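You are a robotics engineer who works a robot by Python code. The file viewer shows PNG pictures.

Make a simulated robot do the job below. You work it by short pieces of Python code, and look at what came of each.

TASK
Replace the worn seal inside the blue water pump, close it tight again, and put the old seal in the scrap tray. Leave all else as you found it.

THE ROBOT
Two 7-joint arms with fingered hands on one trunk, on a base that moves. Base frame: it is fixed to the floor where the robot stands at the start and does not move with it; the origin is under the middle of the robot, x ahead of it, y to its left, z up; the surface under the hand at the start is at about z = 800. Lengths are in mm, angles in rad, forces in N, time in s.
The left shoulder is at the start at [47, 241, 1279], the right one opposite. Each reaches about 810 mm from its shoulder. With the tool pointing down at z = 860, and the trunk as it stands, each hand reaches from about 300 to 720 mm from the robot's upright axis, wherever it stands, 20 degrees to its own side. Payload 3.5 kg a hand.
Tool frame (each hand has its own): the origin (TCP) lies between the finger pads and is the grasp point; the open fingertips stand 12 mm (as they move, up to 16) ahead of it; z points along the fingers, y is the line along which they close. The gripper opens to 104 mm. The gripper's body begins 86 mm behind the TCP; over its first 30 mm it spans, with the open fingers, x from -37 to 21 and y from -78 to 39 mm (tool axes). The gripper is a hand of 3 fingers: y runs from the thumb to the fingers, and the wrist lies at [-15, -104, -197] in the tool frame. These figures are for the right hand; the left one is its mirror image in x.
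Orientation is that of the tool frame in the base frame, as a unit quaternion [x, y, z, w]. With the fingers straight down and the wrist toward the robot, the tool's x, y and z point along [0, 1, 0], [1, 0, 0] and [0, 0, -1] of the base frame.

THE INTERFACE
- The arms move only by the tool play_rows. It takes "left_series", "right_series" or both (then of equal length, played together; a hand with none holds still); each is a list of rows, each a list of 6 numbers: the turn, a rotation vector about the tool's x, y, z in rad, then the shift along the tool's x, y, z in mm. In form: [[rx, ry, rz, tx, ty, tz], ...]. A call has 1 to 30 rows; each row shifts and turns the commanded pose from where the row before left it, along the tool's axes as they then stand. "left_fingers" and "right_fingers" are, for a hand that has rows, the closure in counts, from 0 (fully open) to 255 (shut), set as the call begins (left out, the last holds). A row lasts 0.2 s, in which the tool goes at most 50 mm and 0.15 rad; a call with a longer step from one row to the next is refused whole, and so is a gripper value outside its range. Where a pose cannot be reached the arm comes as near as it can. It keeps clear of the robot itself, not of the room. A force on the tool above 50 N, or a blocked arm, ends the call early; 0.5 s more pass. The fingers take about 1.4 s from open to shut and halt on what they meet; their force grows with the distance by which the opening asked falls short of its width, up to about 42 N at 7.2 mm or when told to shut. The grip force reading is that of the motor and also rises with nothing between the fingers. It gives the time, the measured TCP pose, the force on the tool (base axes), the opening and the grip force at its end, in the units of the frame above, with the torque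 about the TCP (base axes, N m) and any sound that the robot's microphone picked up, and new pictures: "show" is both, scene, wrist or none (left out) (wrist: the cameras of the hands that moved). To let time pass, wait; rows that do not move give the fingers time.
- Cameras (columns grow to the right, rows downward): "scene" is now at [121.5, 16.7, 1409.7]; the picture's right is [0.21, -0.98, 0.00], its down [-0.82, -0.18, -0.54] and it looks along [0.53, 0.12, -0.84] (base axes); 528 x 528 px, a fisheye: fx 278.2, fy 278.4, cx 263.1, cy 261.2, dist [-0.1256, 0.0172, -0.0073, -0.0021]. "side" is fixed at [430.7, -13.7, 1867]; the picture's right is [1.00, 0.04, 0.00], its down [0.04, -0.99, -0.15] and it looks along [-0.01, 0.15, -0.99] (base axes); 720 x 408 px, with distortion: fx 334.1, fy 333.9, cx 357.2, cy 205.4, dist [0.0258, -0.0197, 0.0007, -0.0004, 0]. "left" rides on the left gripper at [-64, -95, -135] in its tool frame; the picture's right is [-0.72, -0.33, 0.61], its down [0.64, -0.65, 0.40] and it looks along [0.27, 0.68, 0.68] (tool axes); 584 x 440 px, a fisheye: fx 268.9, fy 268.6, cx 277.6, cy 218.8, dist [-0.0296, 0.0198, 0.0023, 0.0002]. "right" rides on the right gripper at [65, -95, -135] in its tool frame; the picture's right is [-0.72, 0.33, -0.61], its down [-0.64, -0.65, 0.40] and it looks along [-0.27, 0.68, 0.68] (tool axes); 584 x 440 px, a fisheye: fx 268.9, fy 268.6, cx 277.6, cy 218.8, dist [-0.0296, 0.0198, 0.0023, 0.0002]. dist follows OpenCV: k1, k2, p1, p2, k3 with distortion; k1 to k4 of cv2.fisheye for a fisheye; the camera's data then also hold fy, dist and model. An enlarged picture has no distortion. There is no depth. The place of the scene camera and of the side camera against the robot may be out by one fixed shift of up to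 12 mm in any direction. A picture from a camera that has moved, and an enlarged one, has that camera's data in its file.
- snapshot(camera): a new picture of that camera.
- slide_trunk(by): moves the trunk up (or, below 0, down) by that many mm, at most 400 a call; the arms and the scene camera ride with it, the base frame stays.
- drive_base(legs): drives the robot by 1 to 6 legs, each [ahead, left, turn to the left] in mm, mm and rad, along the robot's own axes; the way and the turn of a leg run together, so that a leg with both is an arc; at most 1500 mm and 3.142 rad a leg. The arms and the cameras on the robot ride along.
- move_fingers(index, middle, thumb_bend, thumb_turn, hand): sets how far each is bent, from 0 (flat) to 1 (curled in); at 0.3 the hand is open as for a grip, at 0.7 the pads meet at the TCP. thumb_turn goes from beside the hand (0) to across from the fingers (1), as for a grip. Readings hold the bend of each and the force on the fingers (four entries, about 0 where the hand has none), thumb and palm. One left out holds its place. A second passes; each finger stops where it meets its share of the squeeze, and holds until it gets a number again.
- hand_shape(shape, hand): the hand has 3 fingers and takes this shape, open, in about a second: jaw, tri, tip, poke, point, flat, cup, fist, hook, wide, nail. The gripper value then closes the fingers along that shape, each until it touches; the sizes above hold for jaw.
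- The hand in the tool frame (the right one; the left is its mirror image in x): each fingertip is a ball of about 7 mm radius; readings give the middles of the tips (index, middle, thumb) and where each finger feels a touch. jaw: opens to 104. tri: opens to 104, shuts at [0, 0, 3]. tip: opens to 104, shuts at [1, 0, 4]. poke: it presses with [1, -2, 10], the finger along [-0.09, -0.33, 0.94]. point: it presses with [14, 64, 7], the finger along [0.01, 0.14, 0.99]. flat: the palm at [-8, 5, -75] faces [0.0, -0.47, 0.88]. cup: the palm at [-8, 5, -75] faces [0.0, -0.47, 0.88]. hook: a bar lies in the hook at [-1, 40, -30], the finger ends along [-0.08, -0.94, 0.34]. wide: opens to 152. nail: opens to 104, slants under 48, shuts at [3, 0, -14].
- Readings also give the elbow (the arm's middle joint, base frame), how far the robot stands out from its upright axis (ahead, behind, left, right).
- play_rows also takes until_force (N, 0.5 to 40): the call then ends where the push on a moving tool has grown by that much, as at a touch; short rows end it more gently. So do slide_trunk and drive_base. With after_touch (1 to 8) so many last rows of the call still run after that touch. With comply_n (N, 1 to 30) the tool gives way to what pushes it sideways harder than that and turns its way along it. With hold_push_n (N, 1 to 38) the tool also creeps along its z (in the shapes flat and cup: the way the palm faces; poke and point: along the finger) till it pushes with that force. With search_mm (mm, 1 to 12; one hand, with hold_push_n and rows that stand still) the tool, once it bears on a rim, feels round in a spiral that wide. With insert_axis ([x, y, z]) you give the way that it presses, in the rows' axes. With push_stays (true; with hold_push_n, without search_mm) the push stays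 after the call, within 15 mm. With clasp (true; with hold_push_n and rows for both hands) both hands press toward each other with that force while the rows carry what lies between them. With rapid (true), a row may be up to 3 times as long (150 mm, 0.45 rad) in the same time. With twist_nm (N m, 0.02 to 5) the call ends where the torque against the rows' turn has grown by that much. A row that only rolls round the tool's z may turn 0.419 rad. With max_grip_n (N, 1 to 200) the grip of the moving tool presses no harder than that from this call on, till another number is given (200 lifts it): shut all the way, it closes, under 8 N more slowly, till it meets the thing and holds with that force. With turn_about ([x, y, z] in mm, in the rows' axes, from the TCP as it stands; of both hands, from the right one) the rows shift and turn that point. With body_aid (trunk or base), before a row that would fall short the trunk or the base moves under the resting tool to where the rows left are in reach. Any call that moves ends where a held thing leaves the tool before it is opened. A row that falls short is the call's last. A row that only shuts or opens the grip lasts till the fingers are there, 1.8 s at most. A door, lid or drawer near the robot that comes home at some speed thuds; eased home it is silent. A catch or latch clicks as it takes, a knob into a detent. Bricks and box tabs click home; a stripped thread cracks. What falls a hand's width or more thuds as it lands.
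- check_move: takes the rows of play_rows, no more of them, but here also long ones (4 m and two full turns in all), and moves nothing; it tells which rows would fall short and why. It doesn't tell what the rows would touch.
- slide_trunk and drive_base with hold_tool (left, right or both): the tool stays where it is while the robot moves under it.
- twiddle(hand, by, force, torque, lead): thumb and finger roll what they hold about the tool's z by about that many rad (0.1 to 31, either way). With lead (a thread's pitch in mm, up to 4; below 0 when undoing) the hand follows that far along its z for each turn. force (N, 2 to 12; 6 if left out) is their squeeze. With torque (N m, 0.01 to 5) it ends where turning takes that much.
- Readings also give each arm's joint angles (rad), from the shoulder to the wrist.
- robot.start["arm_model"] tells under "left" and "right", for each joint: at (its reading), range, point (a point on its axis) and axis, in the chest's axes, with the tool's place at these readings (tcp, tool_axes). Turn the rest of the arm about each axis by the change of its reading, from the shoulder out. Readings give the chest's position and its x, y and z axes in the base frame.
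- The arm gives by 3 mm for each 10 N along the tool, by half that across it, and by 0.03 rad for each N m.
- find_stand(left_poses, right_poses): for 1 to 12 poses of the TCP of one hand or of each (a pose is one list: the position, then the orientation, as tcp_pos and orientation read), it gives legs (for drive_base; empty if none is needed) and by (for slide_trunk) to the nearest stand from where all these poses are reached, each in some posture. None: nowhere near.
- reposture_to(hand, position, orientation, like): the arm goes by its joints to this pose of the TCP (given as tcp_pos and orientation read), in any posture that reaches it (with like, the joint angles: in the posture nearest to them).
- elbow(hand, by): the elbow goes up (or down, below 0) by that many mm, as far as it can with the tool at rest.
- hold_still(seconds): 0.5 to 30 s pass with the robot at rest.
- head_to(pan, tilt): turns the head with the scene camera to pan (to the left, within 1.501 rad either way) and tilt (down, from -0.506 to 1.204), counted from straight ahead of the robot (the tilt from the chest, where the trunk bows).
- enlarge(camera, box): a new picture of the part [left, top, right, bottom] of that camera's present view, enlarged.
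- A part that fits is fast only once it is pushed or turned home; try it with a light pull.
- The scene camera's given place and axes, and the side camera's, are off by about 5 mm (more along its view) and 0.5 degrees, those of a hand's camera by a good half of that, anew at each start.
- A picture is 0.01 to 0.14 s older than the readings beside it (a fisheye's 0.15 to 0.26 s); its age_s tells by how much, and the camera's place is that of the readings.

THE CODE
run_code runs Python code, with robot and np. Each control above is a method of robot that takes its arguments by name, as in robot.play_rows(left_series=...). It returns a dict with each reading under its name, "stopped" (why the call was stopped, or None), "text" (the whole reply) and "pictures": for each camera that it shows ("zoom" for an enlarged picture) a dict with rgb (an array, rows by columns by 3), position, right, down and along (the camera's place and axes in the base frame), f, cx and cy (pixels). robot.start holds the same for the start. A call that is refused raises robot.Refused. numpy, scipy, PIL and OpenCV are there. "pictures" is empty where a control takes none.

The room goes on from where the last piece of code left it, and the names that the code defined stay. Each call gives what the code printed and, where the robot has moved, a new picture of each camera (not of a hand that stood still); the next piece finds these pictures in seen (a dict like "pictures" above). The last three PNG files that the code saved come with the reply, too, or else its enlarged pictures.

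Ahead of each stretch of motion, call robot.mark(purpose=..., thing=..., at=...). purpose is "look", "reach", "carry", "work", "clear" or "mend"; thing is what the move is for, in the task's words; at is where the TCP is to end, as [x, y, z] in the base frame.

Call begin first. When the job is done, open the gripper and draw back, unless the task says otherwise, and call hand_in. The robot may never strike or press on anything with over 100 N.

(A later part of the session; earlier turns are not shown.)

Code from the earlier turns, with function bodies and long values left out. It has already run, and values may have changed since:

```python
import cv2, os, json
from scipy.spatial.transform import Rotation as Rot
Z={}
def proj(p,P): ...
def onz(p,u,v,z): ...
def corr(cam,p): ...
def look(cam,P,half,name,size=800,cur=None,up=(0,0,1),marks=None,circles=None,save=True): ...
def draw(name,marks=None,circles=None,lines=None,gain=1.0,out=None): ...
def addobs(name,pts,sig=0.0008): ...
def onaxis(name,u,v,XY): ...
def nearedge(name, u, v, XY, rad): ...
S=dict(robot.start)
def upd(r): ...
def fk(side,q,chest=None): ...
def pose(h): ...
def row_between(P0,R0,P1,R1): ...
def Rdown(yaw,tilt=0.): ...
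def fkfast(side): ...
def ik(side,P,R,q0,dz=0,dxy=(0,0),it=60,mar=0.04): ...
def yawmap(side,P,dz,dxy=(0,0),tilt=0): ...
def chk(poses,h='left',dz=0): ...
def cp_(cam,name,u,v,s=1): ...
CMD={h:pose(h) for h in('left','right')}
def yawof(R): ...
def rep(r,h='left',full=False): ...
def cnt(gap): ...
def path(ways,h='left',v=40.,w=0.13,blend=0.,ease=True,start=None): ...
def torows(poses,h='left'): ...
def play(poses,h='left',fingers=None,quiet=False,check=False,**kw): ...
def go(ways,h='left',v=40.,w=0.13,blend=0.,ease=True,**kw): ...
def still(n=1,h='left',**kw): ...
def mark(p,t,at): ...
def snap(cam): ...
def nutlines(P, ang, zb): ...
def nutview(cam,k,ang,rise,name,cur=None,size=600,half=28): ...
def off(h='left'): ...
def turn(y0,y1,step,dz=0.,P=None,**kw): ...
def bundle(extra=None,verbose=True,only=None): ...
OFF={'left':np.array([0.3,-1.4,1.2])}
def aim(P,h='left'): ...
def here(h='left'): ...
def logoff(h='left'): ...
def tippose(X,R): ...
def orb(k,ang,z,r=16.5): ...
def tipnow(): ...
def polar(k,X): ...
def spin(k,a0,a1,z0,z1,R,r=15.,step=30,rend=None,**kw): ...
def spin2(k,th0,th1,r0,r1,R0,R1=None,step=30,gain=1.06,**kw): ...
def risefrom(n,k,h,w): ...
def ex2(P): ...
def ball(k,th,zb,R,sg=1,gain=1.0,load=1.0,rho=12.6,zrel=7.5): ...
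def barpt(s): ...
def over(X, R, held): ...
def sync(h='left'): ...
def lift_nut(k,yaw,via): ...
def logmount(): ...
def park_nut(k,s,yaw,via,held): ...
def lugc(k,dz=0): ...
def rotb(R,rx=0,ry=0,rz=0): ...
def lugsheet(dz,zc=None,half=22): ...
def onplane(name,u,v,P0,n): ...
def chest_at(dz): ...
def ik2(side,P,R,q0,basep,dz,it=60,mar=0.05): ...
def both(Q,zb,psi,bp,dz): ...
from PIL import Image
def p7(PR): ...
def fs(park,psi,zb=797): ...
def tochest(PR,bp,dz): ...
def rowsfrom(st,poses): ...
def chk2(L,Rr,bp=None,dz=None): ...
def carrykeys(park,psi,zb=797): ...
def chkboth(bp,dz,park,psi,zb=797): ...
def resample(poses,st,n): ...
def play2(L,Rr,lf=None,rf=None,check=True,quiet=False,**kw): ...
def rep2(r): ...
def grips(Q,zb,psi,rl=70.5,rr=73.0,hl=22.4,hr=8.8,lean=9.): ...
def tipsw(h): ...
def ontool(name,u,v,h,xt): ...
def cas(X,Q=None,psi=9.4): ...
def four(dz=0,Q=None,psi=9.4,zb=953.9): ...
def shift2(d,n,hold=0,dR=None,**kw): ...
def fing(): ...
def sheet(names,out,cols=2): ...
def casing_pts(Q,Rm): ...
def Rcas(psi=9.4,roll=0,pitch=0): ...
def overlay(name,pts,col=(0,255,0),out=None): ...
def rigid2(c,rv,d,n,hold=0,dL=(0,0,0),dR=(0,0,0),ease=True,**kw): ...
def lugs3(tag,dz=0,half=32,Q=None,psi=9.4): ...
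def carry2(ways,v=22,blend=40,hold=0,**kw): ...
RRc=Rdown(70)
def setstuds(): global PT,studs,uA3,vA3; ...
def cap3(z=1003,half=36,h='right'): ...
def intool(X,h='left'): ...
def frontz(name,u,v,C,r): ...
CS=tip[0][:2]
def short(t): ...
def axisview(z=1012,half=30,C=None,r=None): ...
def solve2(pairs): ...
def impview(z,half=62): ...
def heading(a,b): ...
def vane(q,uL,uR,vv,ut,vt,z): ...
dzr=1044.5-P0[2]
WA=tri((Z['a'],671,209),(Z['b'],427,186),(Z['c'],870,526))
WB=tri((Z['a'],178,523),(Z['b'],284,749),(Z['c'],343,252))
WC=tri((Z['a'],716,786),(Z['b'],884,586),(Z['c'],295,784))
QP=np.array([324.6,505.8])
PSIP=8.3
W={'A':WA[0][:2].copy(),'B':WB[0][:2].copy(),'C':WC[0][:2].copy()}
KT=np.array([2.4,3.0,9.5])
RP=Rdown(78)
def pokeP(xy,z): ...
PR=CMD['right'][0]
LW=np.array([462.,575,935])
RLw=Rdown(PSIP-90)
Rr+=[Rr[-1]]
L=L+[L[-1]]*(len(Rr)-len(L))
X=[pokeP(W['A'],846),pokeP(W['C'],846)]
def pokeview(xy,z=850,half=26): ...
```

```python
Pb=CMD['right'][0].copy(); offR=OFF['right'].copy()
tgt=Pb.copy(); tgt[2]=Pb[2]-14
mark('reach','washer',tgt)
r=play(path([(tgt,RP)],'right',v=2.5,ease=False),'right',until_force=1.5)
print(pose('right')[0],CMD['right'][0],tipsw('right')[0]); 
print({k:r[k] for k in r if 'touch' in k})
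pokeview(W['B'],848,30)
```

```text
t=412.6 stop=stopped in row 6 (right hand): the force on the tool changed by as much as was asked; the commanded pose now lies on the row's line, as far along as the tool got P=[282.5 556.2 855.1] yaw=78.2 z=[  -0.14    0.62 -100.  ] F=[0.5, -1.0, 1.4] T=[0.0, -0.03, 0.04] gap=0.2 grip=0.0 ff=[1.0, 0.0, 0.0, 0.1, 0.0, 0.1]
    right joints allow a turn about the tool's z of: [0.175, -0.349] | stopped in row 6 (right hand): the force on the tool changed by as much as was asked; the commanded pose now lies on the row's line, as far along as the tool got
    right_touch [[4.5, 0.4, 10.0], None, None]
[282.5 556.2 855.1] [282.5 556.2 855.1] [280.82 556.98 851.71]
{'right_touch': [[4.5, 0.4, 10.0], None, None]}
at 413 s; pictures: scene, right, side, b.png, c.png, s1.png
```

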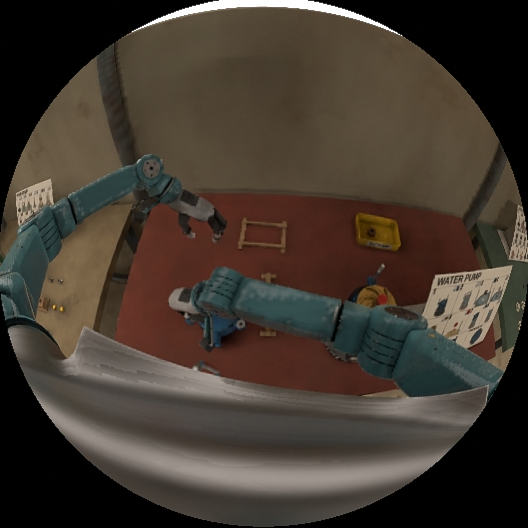

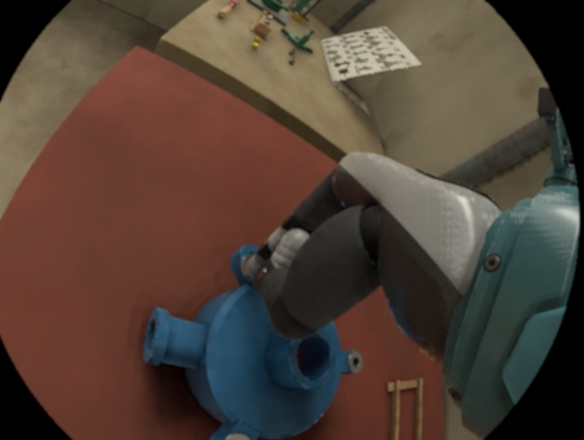

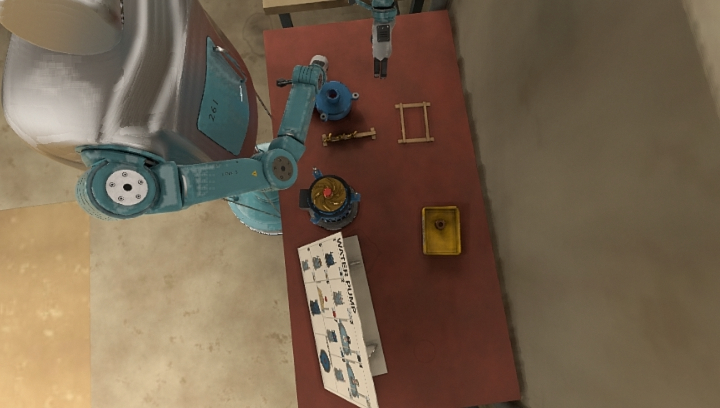

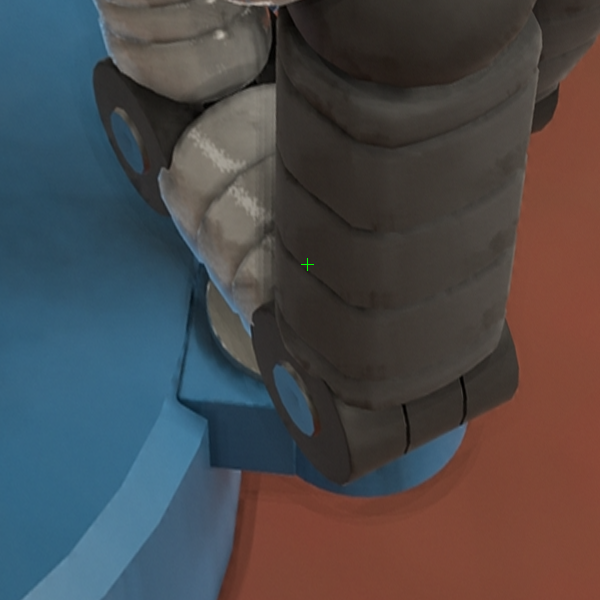

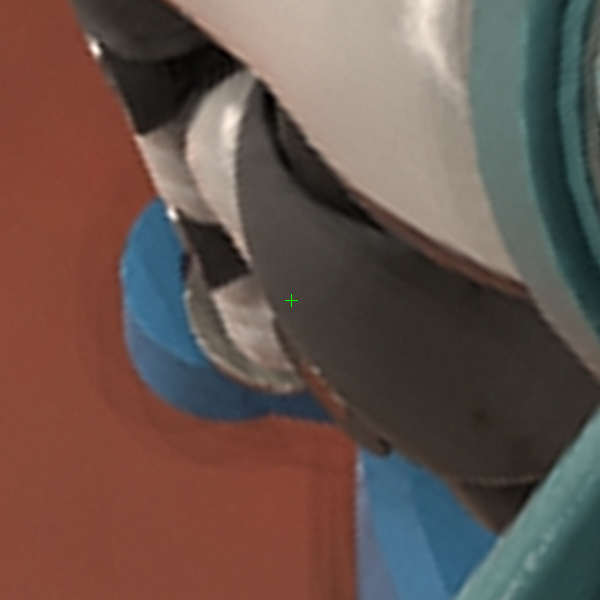

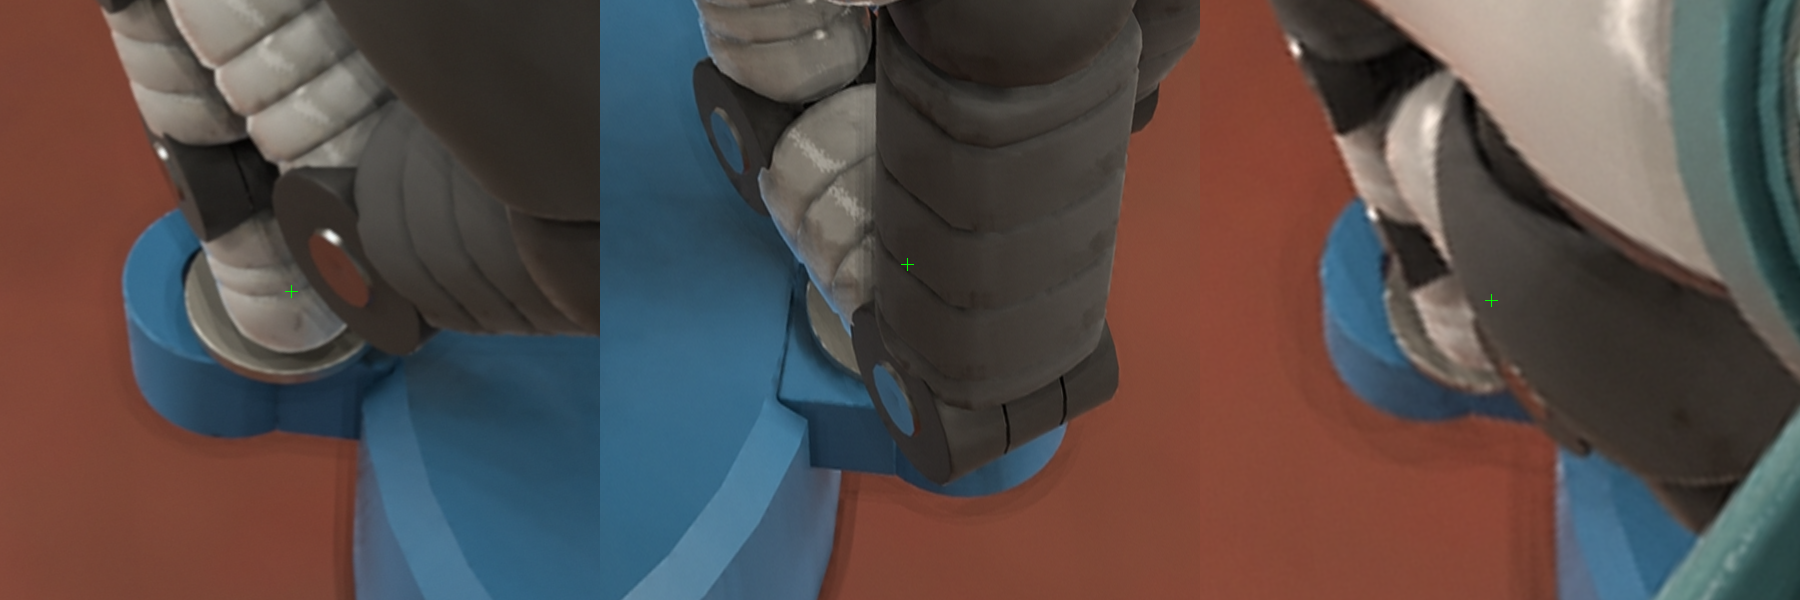

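```python
def inward(k,r=42.):
    d=np.array(QP[:2])-W[k]; n=np.linalg.norm(d); return d/n*(n-r)
d=inward('B'); print(d)
P0=CMD['right'][0].copy(); P0[2]-=0.3
tgt=P0+np.r_[d,0]
CMD['right']=(CMD['right'][0],RP)
mark('work','washer',tgt)
r=play(path([(tgt,RP)],'right',v=4),'right',hold_push_n=2)
print(pose('right')[0],tipsw('right')[0],r.get('right_touch'))
pokeview(W['B']+d,848,36)
```

```text
[ 15.54 -19.24]
t=414.7 stop=None P=[298.9 537.8 854.4] yaw=78.2 z=[  -0.14    0.62 -100.  ] F=[-0.5, -0.2, 2.3] T=[-0.01, 0.01, 0.01] gap=0.2 grip=0.0 ff=[2.0, 0.0, 0.0, 0.1, 0.0, 0.0]
    right joints allow a turn about the tool's z of: [0.349, -0.524]
    right_touch [[3.3, 0.9, 9.5], None, None]
[298.9 537.8 854.4] [296.96 538.33 851.01] [[3.3, 0.9, 9.5], None, None]
at 415 s; pictures: scene, right, side, b.png, c.png, s1.png
```

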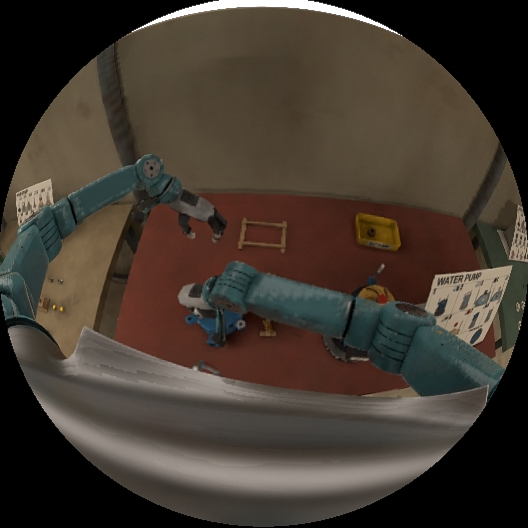

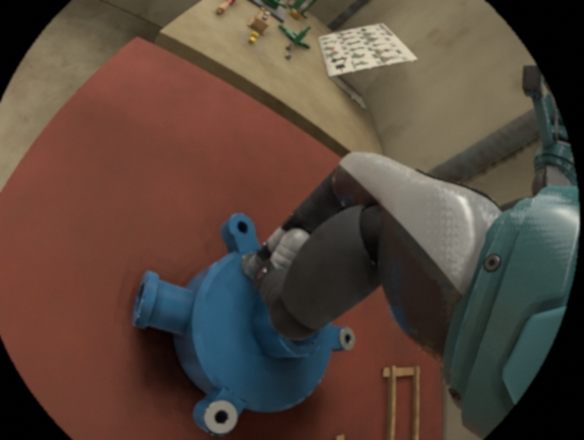

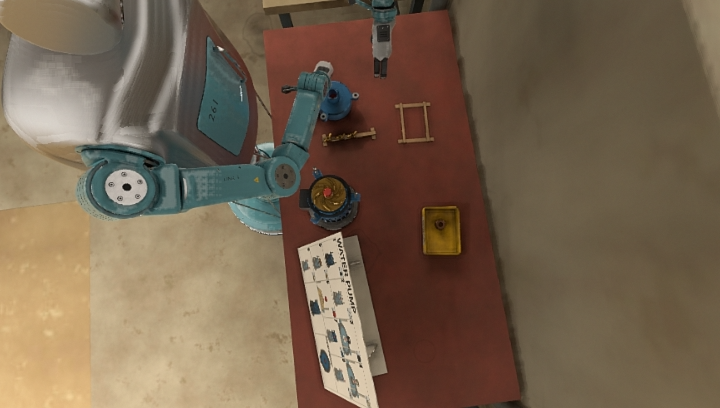

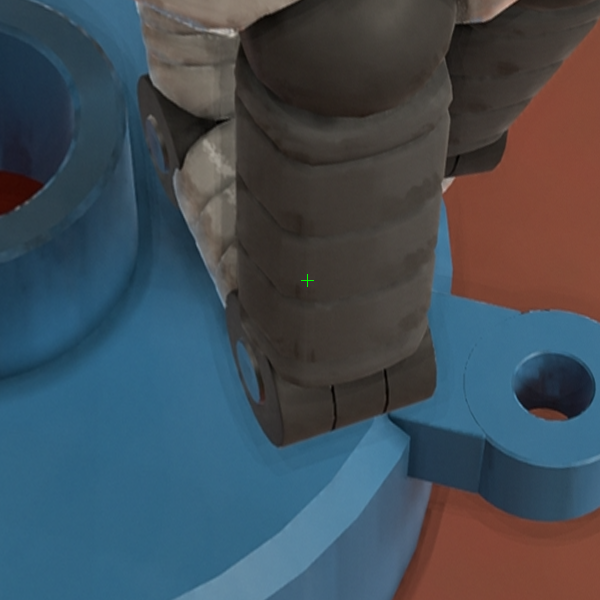

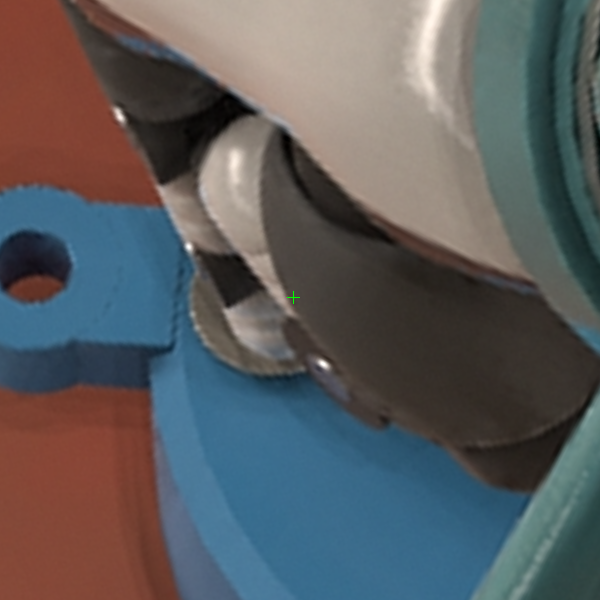

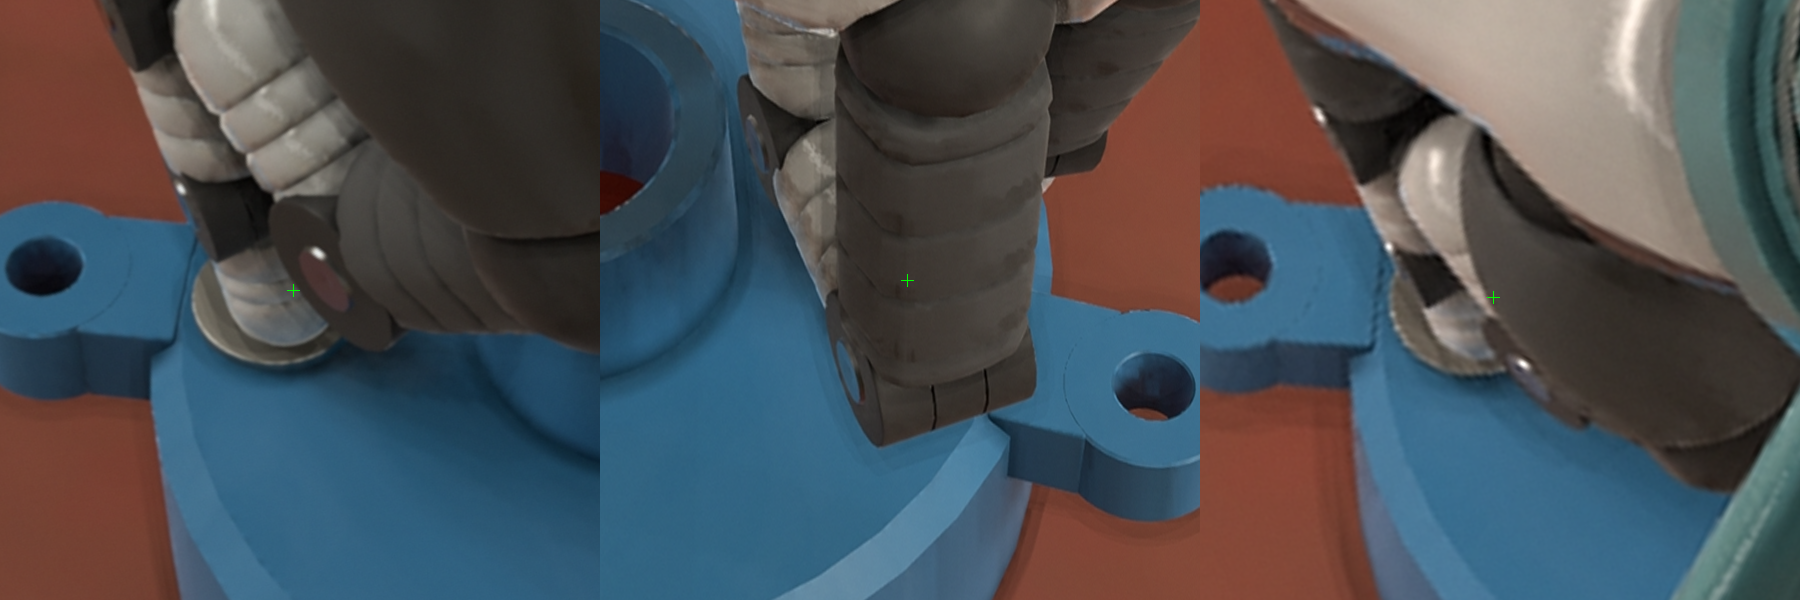

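```python
W2={'B':W['B']+d}
CMD['right']=(np.array([282.79+d[0],554.78+d[1],854.4]),RP); OFF['right']=offR.copy()
dWB=np.array([282.79,554.78])-W['B']
def hov(k,z=862.): return np.r_[W[k]+dWB,z]
P0=CMD['right'][0]; T=hov('A')
ways=[(P0+[0,0,22],RP),(np.array([335,540,892.]),RP),(T+[0,0,22],RP),(T,RP)]
mark('reach','washer',T)
ps=path(ways,'right',v=22,blend=12)
r=play(ps+[ps[-1]],'right',check=True)
pokeview(W['A'],848,30)
```

```text
t=416.8 stop=None P=[398.  514.7 861.1] yaw=78.2 z=[  -0.14    0.62 -100.  ] F=[0.0, 0.6, -0.1] T=[0.01, 0.03, 0.02] gap=0.2 grip=0.1 ff=[0.1, 0.1, 0.1, 0.0, 0.1, 0.1]
    right joints allow a turn about the tool's z of: [0.0, 0.0]
at 417 s; pictures: scene, right, side, b.png, c.png, s1.png
```

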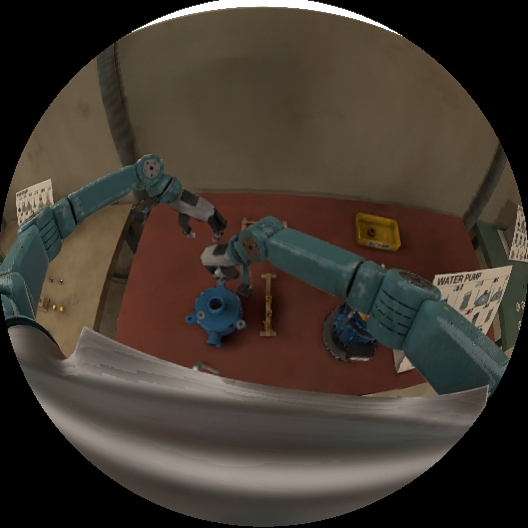

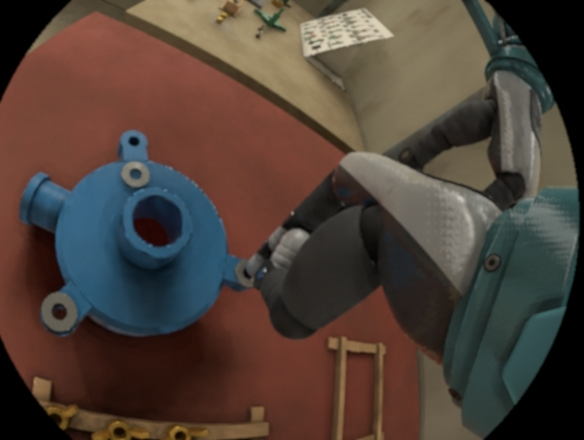

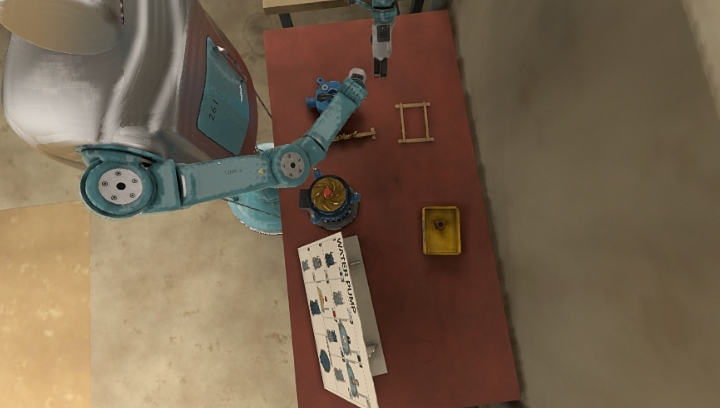

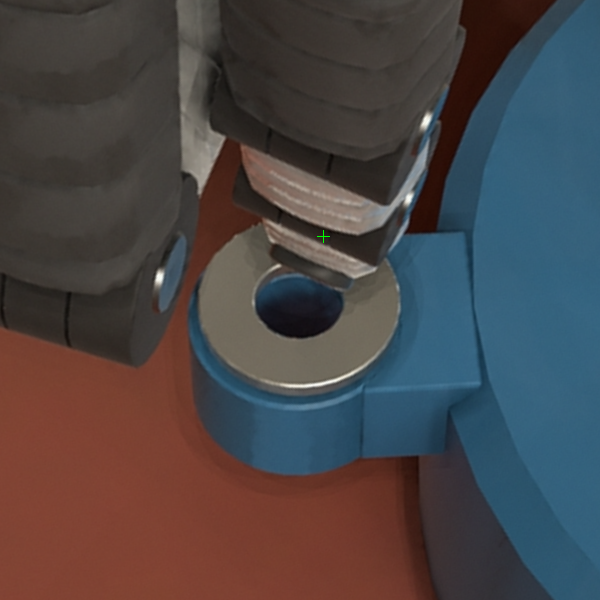

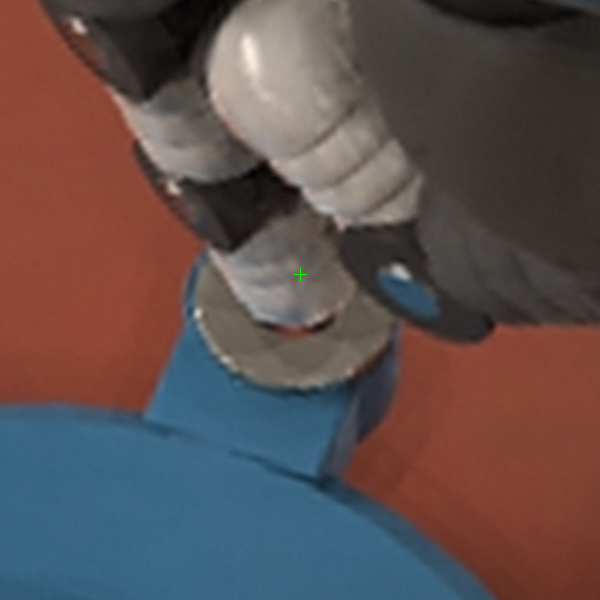

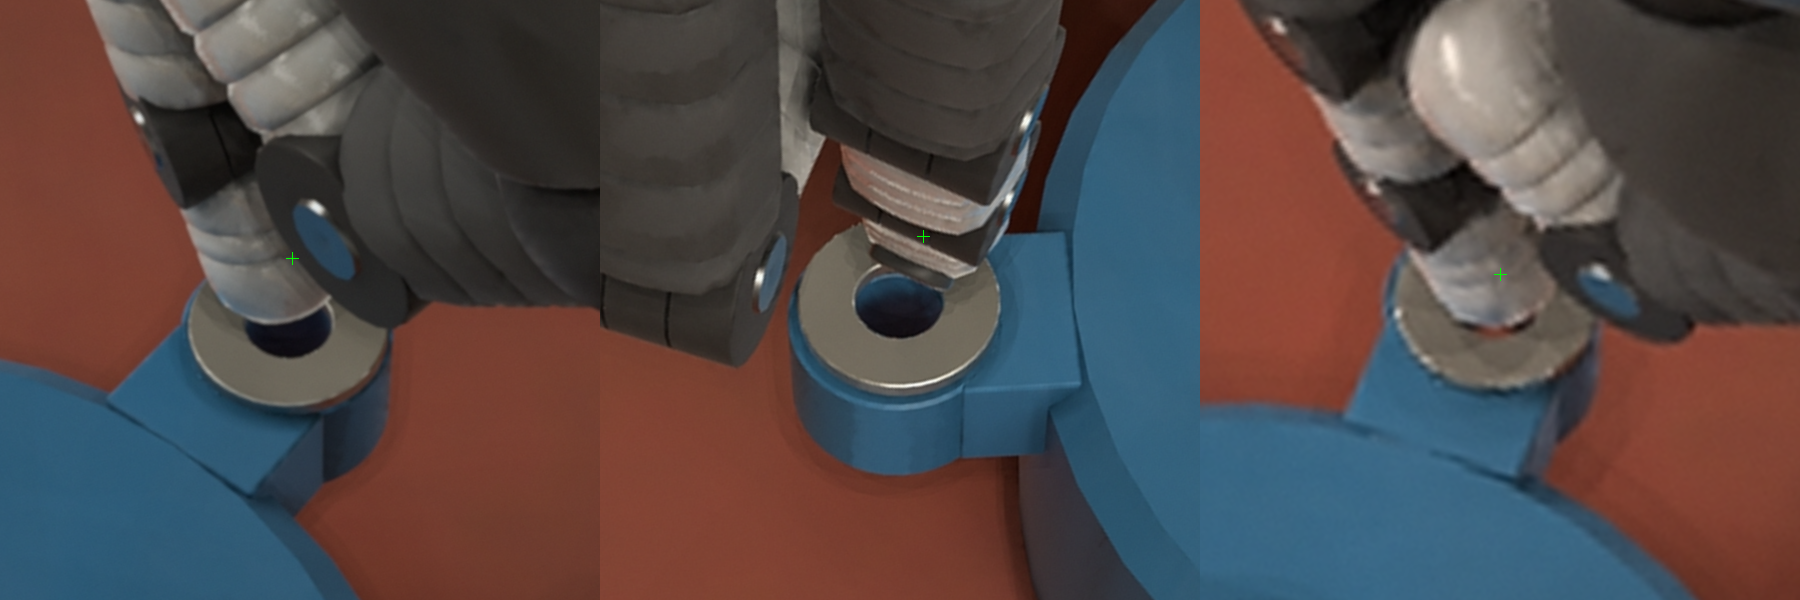

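```python
def dragw(k,corr=(0,0),rr=41.):
    P0=CMD['right'][0].copy(); off=OFF['right'].copy()
    T=P0+[corr[0],corr[1],-3.5]; T2=T.copy(); T2[2]=850.5
    mark('reach','washer',T2+[0,0,4])
    ps=[(P0+(T-P0)*t,RP) for t in(.5,1)]+path([(T2,RP)],'right',v=2.5,ease=False,start=(T,RP))
    r=play(ps,'right',until_force=1.5)
    if not r.get('stopped'): print('no touch'); return None
    z=pose('right')[0][2]
    CMD['right']=(np.r_[T[:2],z],RP)
    d=inward(k,rr); tgt=np.r_[T[:2]+d,z-0.3]
    mark('work','washer',tgt)
    r=play(path([(tgt,RP)],'right',v=5),'right',hold_push_n=2)
    CMD['right']=(np.r_[tgt[:2],pose('right')[0][2]],RP); OFF['right']=off
    W2[k]=W[k]+d
    print(r.get('right_touch'))
    return d
d=dragw('A',(1.7,0.2))
pokeview(W2['A'],848,40)
```

```text
t=418.5 stop=stopped in row 6 (right hand): the force on the tool changed by as much as was asked; the commanded pose now lies on the row's line, as far along as the tool got P=[400.6 514.5 854.3] yaw=78.2 z=[  -0.14    0.62 -100.  ] F=[0.0, 0.2, 2.3] T=[-0.01, 0.02, -0.01] gap=0.2 grip=0.1 ff=[1.3, 0.1, 0.0, 0.2, 0.1, 0.0]
    right joints allow a turn about the tool's z of: [0.0, 0.0] | stopped in row 6 (right hand): the force on the tool changed by as much as was asked; the commanded pose now lies on the row's line, as far along as the tool got
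    right_touch [[2.1, -0.3, 9.2], None, None]
t=420.8 stop=None P=[366.8 510.3 853.5] yaw=78.1 z=[  -0.58    0.26 -100.  ] F=[0.1, 0.1, 1.5] T=[0.01, 0.01, 0.03] gap=0.2 grip=0.0 ff=[1.0, 0.0, 0.0, 0.0, 0.1, 0.0]
    right joints allow a turn about the tool's z of: [0.698, -0.349]
    right_touch [[6.4, -1.8, 10.0], None, None]
[[6.4, -1.8, 10.0], None, None]
at 422 s; pictures: scene, right, side, b.png, c.png, s1.png
```

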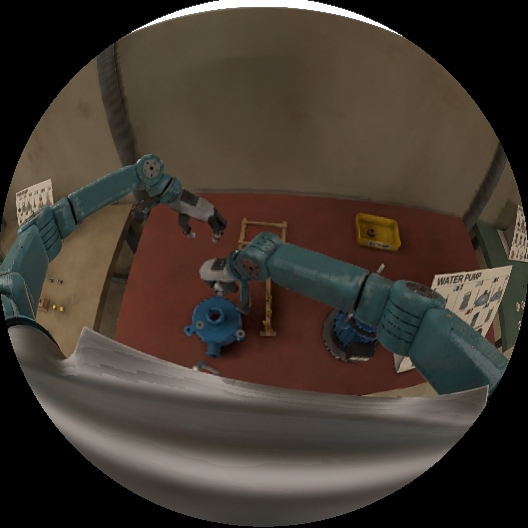

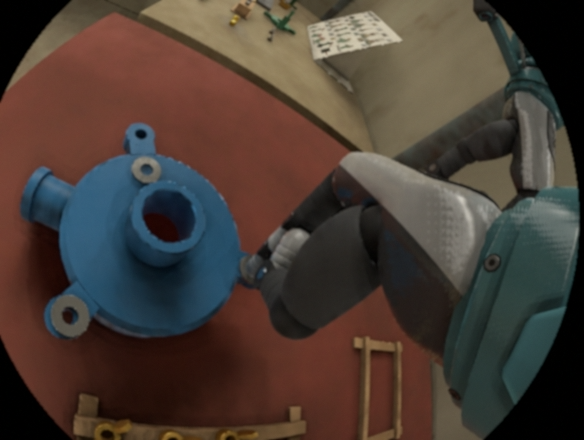

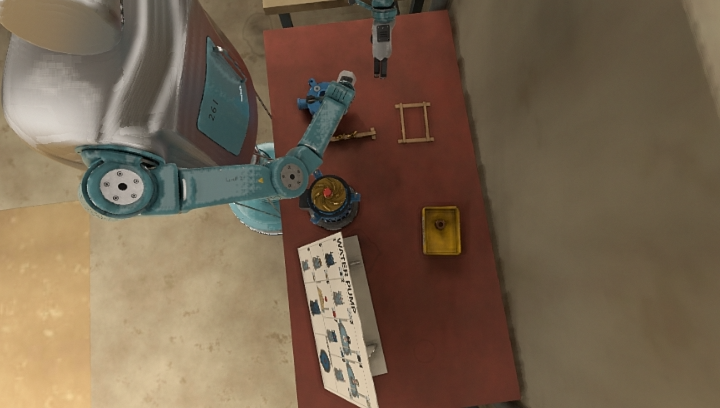

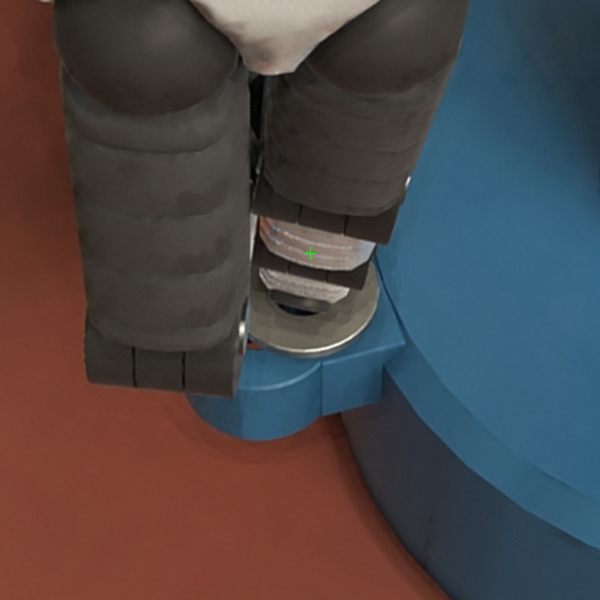

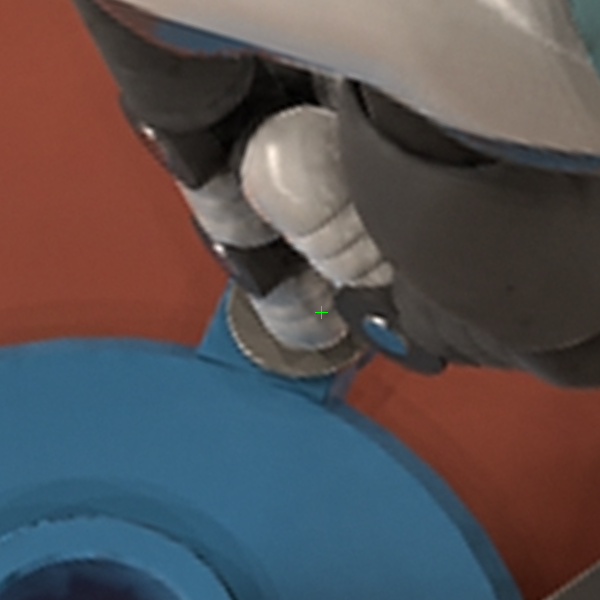

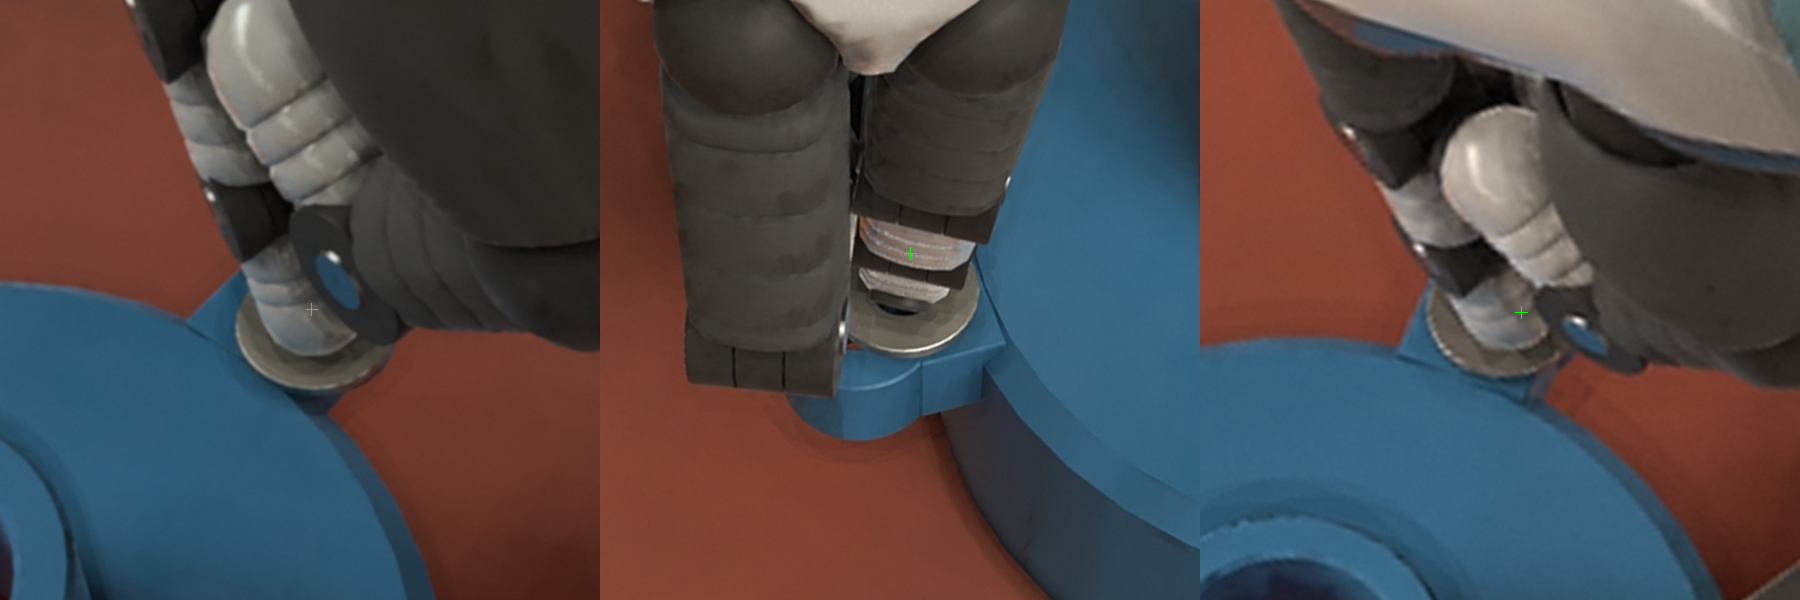

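```python
look('scene',[300,502,846],110,'s2',size=900)
look('right',[300,502,846],110,'s3',size=900)
look('left',[366,511,846],22,'s4',size=900)
```

```text
at 422 s; pictures: s2.png, s3.png, s4.png
```

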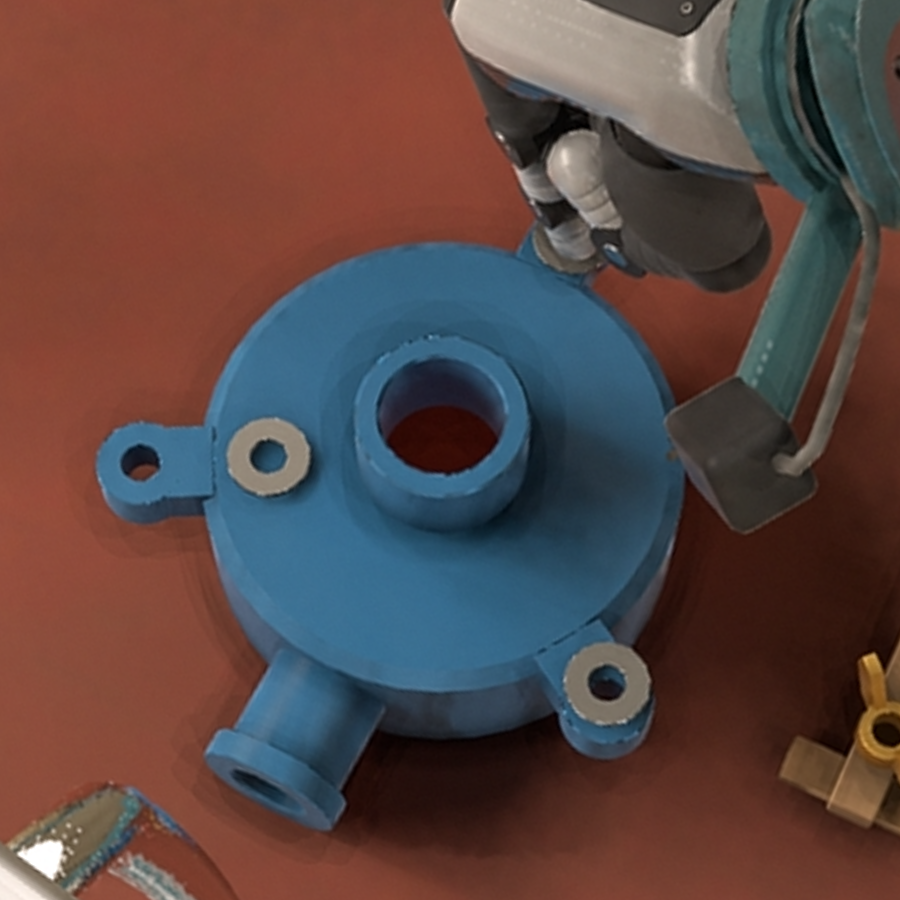

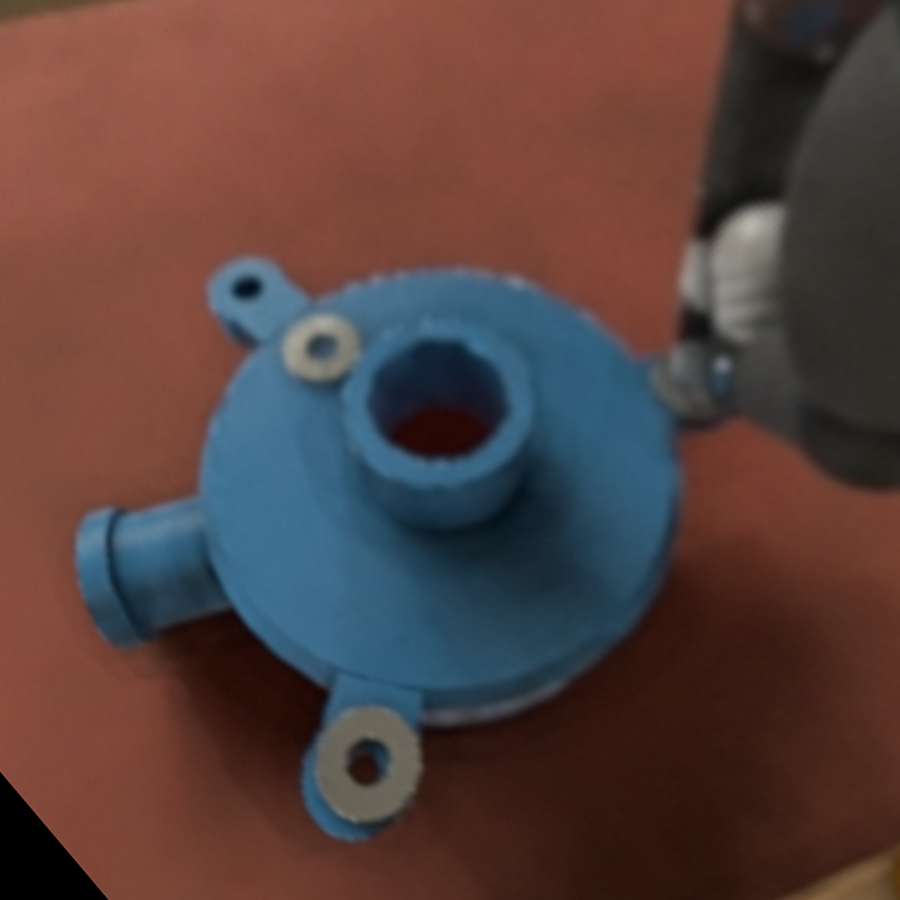

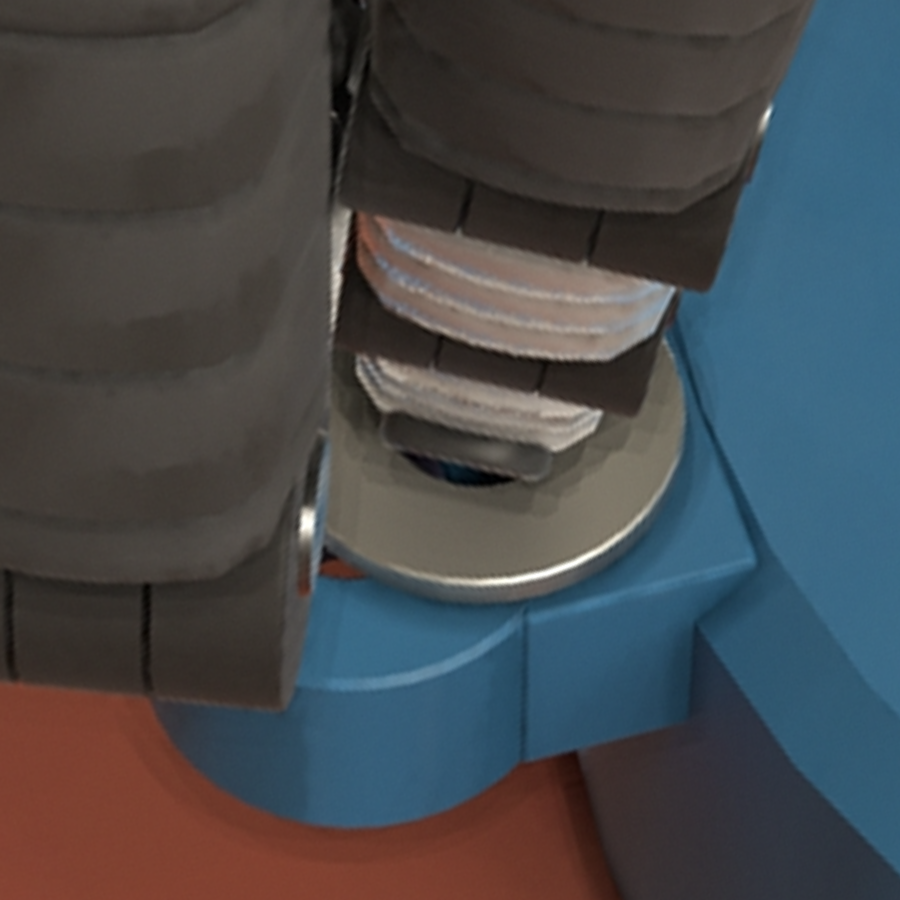

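```python
def fitcas(names,Q,psi,zb=800.5,out='s1',cols=2):
    Rm=Rot.from_euler('z',psi,degrees=True).as_matrix(); pts=casing_pts(np.r_[Q[:2],zb],Rm)
    for n in names:
        q=Z[n]; im=q['rgb'].copy()
        for u,v in proj(q,pts): cv2.circle(im,(int(round(u)),int(round(v))),1,(0,255,0),-1)
        Image.fromarray(im).save(n+'.png')
    sheet(names,out,cols)
hb=onz(Z['s2'],141,461,843.9); bo=onz(Z['s2'],442,414,867.6); wb=onz(Z['s2'],267,456,845.9); wc=onz(Z['s2'],607,683,845.9)
print('scene',hb,bo,wb,wc,heading(bo,hb)-120)
hb2=onz(Z['s3'],246,288,843.9); bo2=onz(Z['s3'],438,400,867.6); wb2=onz(Z['s3'],321,347,845.9); wc2=onz(Z['s3'],368,764,845.9)
print('right',hb2,bo2,wb2,wc2,heading(bo2,hb2)-120)
print('left washer A',onz(Z['s4'],487,425,845.9))
print(CMD['right'][0],pose('right')[0],over([0,0,0],RP,KT))
```

```text
scene [253.45 561.53 843.9 ] [299.09 503.54 867.6 ] [272.22 536.9  845.9 ] [274.04 436.7  845.9 ] 8.19677726307458
right [251.14 562.03 843.9 ] [297.73 503.59 867.6 ] [270.96 537.19 845.9 ] [273.5  435.82 845.9 ] 8.55992514055717
left washer A [363.98 509.75 845.9 ]
[367.01 508.94 853.5 ] [366.8 510.3 853.5] [ 1.72 -3.43  9.5 ]
at 422 s; pictures: none, as the robot has not moved
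```

```python
QP=np.array([298.5,503.6]); PSIP=8.3
W['A']=np.array([364.,509.8]); W['C']=np.array([273.8,436.3]); W2['B']=np.array([271.6,537.0])
KB=np.array([2.0,0.4,9.5])
X0=CMD['right'][0]+RP@KB
for yaw in (45,35,25,15,8):
    R=Rdown(yaw); a=over(X0+[1,0,0.5],R,KB); b=over(X0+[-25,0,0.5],R,KB)
    ps=path([(a,R),(b,R)],'right',v=10)
    t=robot.check_move(right_series=torows(ps[:30],'right'))['text']
    print(yaw,len(ps),t[:400].replace('\n',' | '))
```

```text
45 10 every row is in reach | right fingertips at the last pose, as now bent (base frame): [[340.0, 510.0, 851.0], [345.0, 500.0, 901.0], [335.0, 511.0, 895.0]]
35 11 every row is in reach | right fingertips at the last pose, as now bent (base frame): [[340.0, 510.0, 851.0], [344.0, 499.0, 901.0], [335.0, 512.0, 895.0]]
25 12 every row is in reach | right fingertips at the last pose, as now bent (base frame): [[340.0, 510.0, 851.0], [342.0, 499.0, 901.0], [335.0, 512.0, 895.0]]
15 14 every row is in reach | right fingertips at the last pose, as now bent (base frame): [[340.0, 510.0, 851.0], [340.0, 499.0, 901.0], [336.0, 513.0, 895.0]]
8 14 right hand would fall short: row 10 (row 10: the arm would meet the robot's body; short by 0.0 mm and 0.052 rad; the last pose is in reach with the trunk moved by -50.0 mm; with body_aid the robot looks for a place from which the rows are in reach) | right fingertips at the last pose, as now bent (base frame): [[340.0, 510.0, 851.0], [338.0, 499.0, 901.0], [336.0, 513.0, 895.0]]
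at 422 s; pictures: scene, side
```

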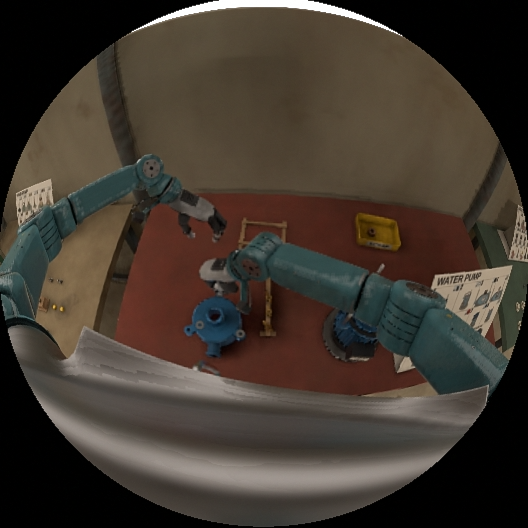

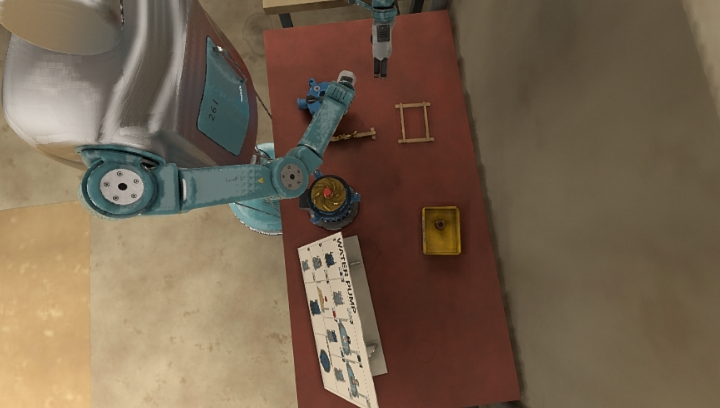

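```python
RP2=Rdown(30)
a=over(X0+[2,0.5,0.8],RP2,KB); b=over(X0+[-25,0,0.8],RP2,KB)
mark('mend','washer',b)
r=go([(a,RP2)],'right',v=10,w=0.15)
pokeview(W['A'],848,30)
print(S['right_elbow'] if 'right_elbow' in S else [k for k in S if 'elbow' in k])
```

```text
t=423.5 stop=None P=[367.2 509.1 855.2] yaw=30.0 z=[  -0.22    0.82 -100.  ] F=[0.2, 0.0, 2.0] T=[0.01, -0.01, -0.02] gap=0.2 grip=0.1 ff=[3.4, 0.0, 0.0, 0.0, 0.0, 0.0]
    right joints allow a turn about the tool's z of: [0.0, -0.873]
    right_touch [[1.4, 3.0, 9.8], None, None]
[209.4, 178.7, 1108.6]
at 424 s; pictures: scene, right, side, b.png, c.png, s1.png
```

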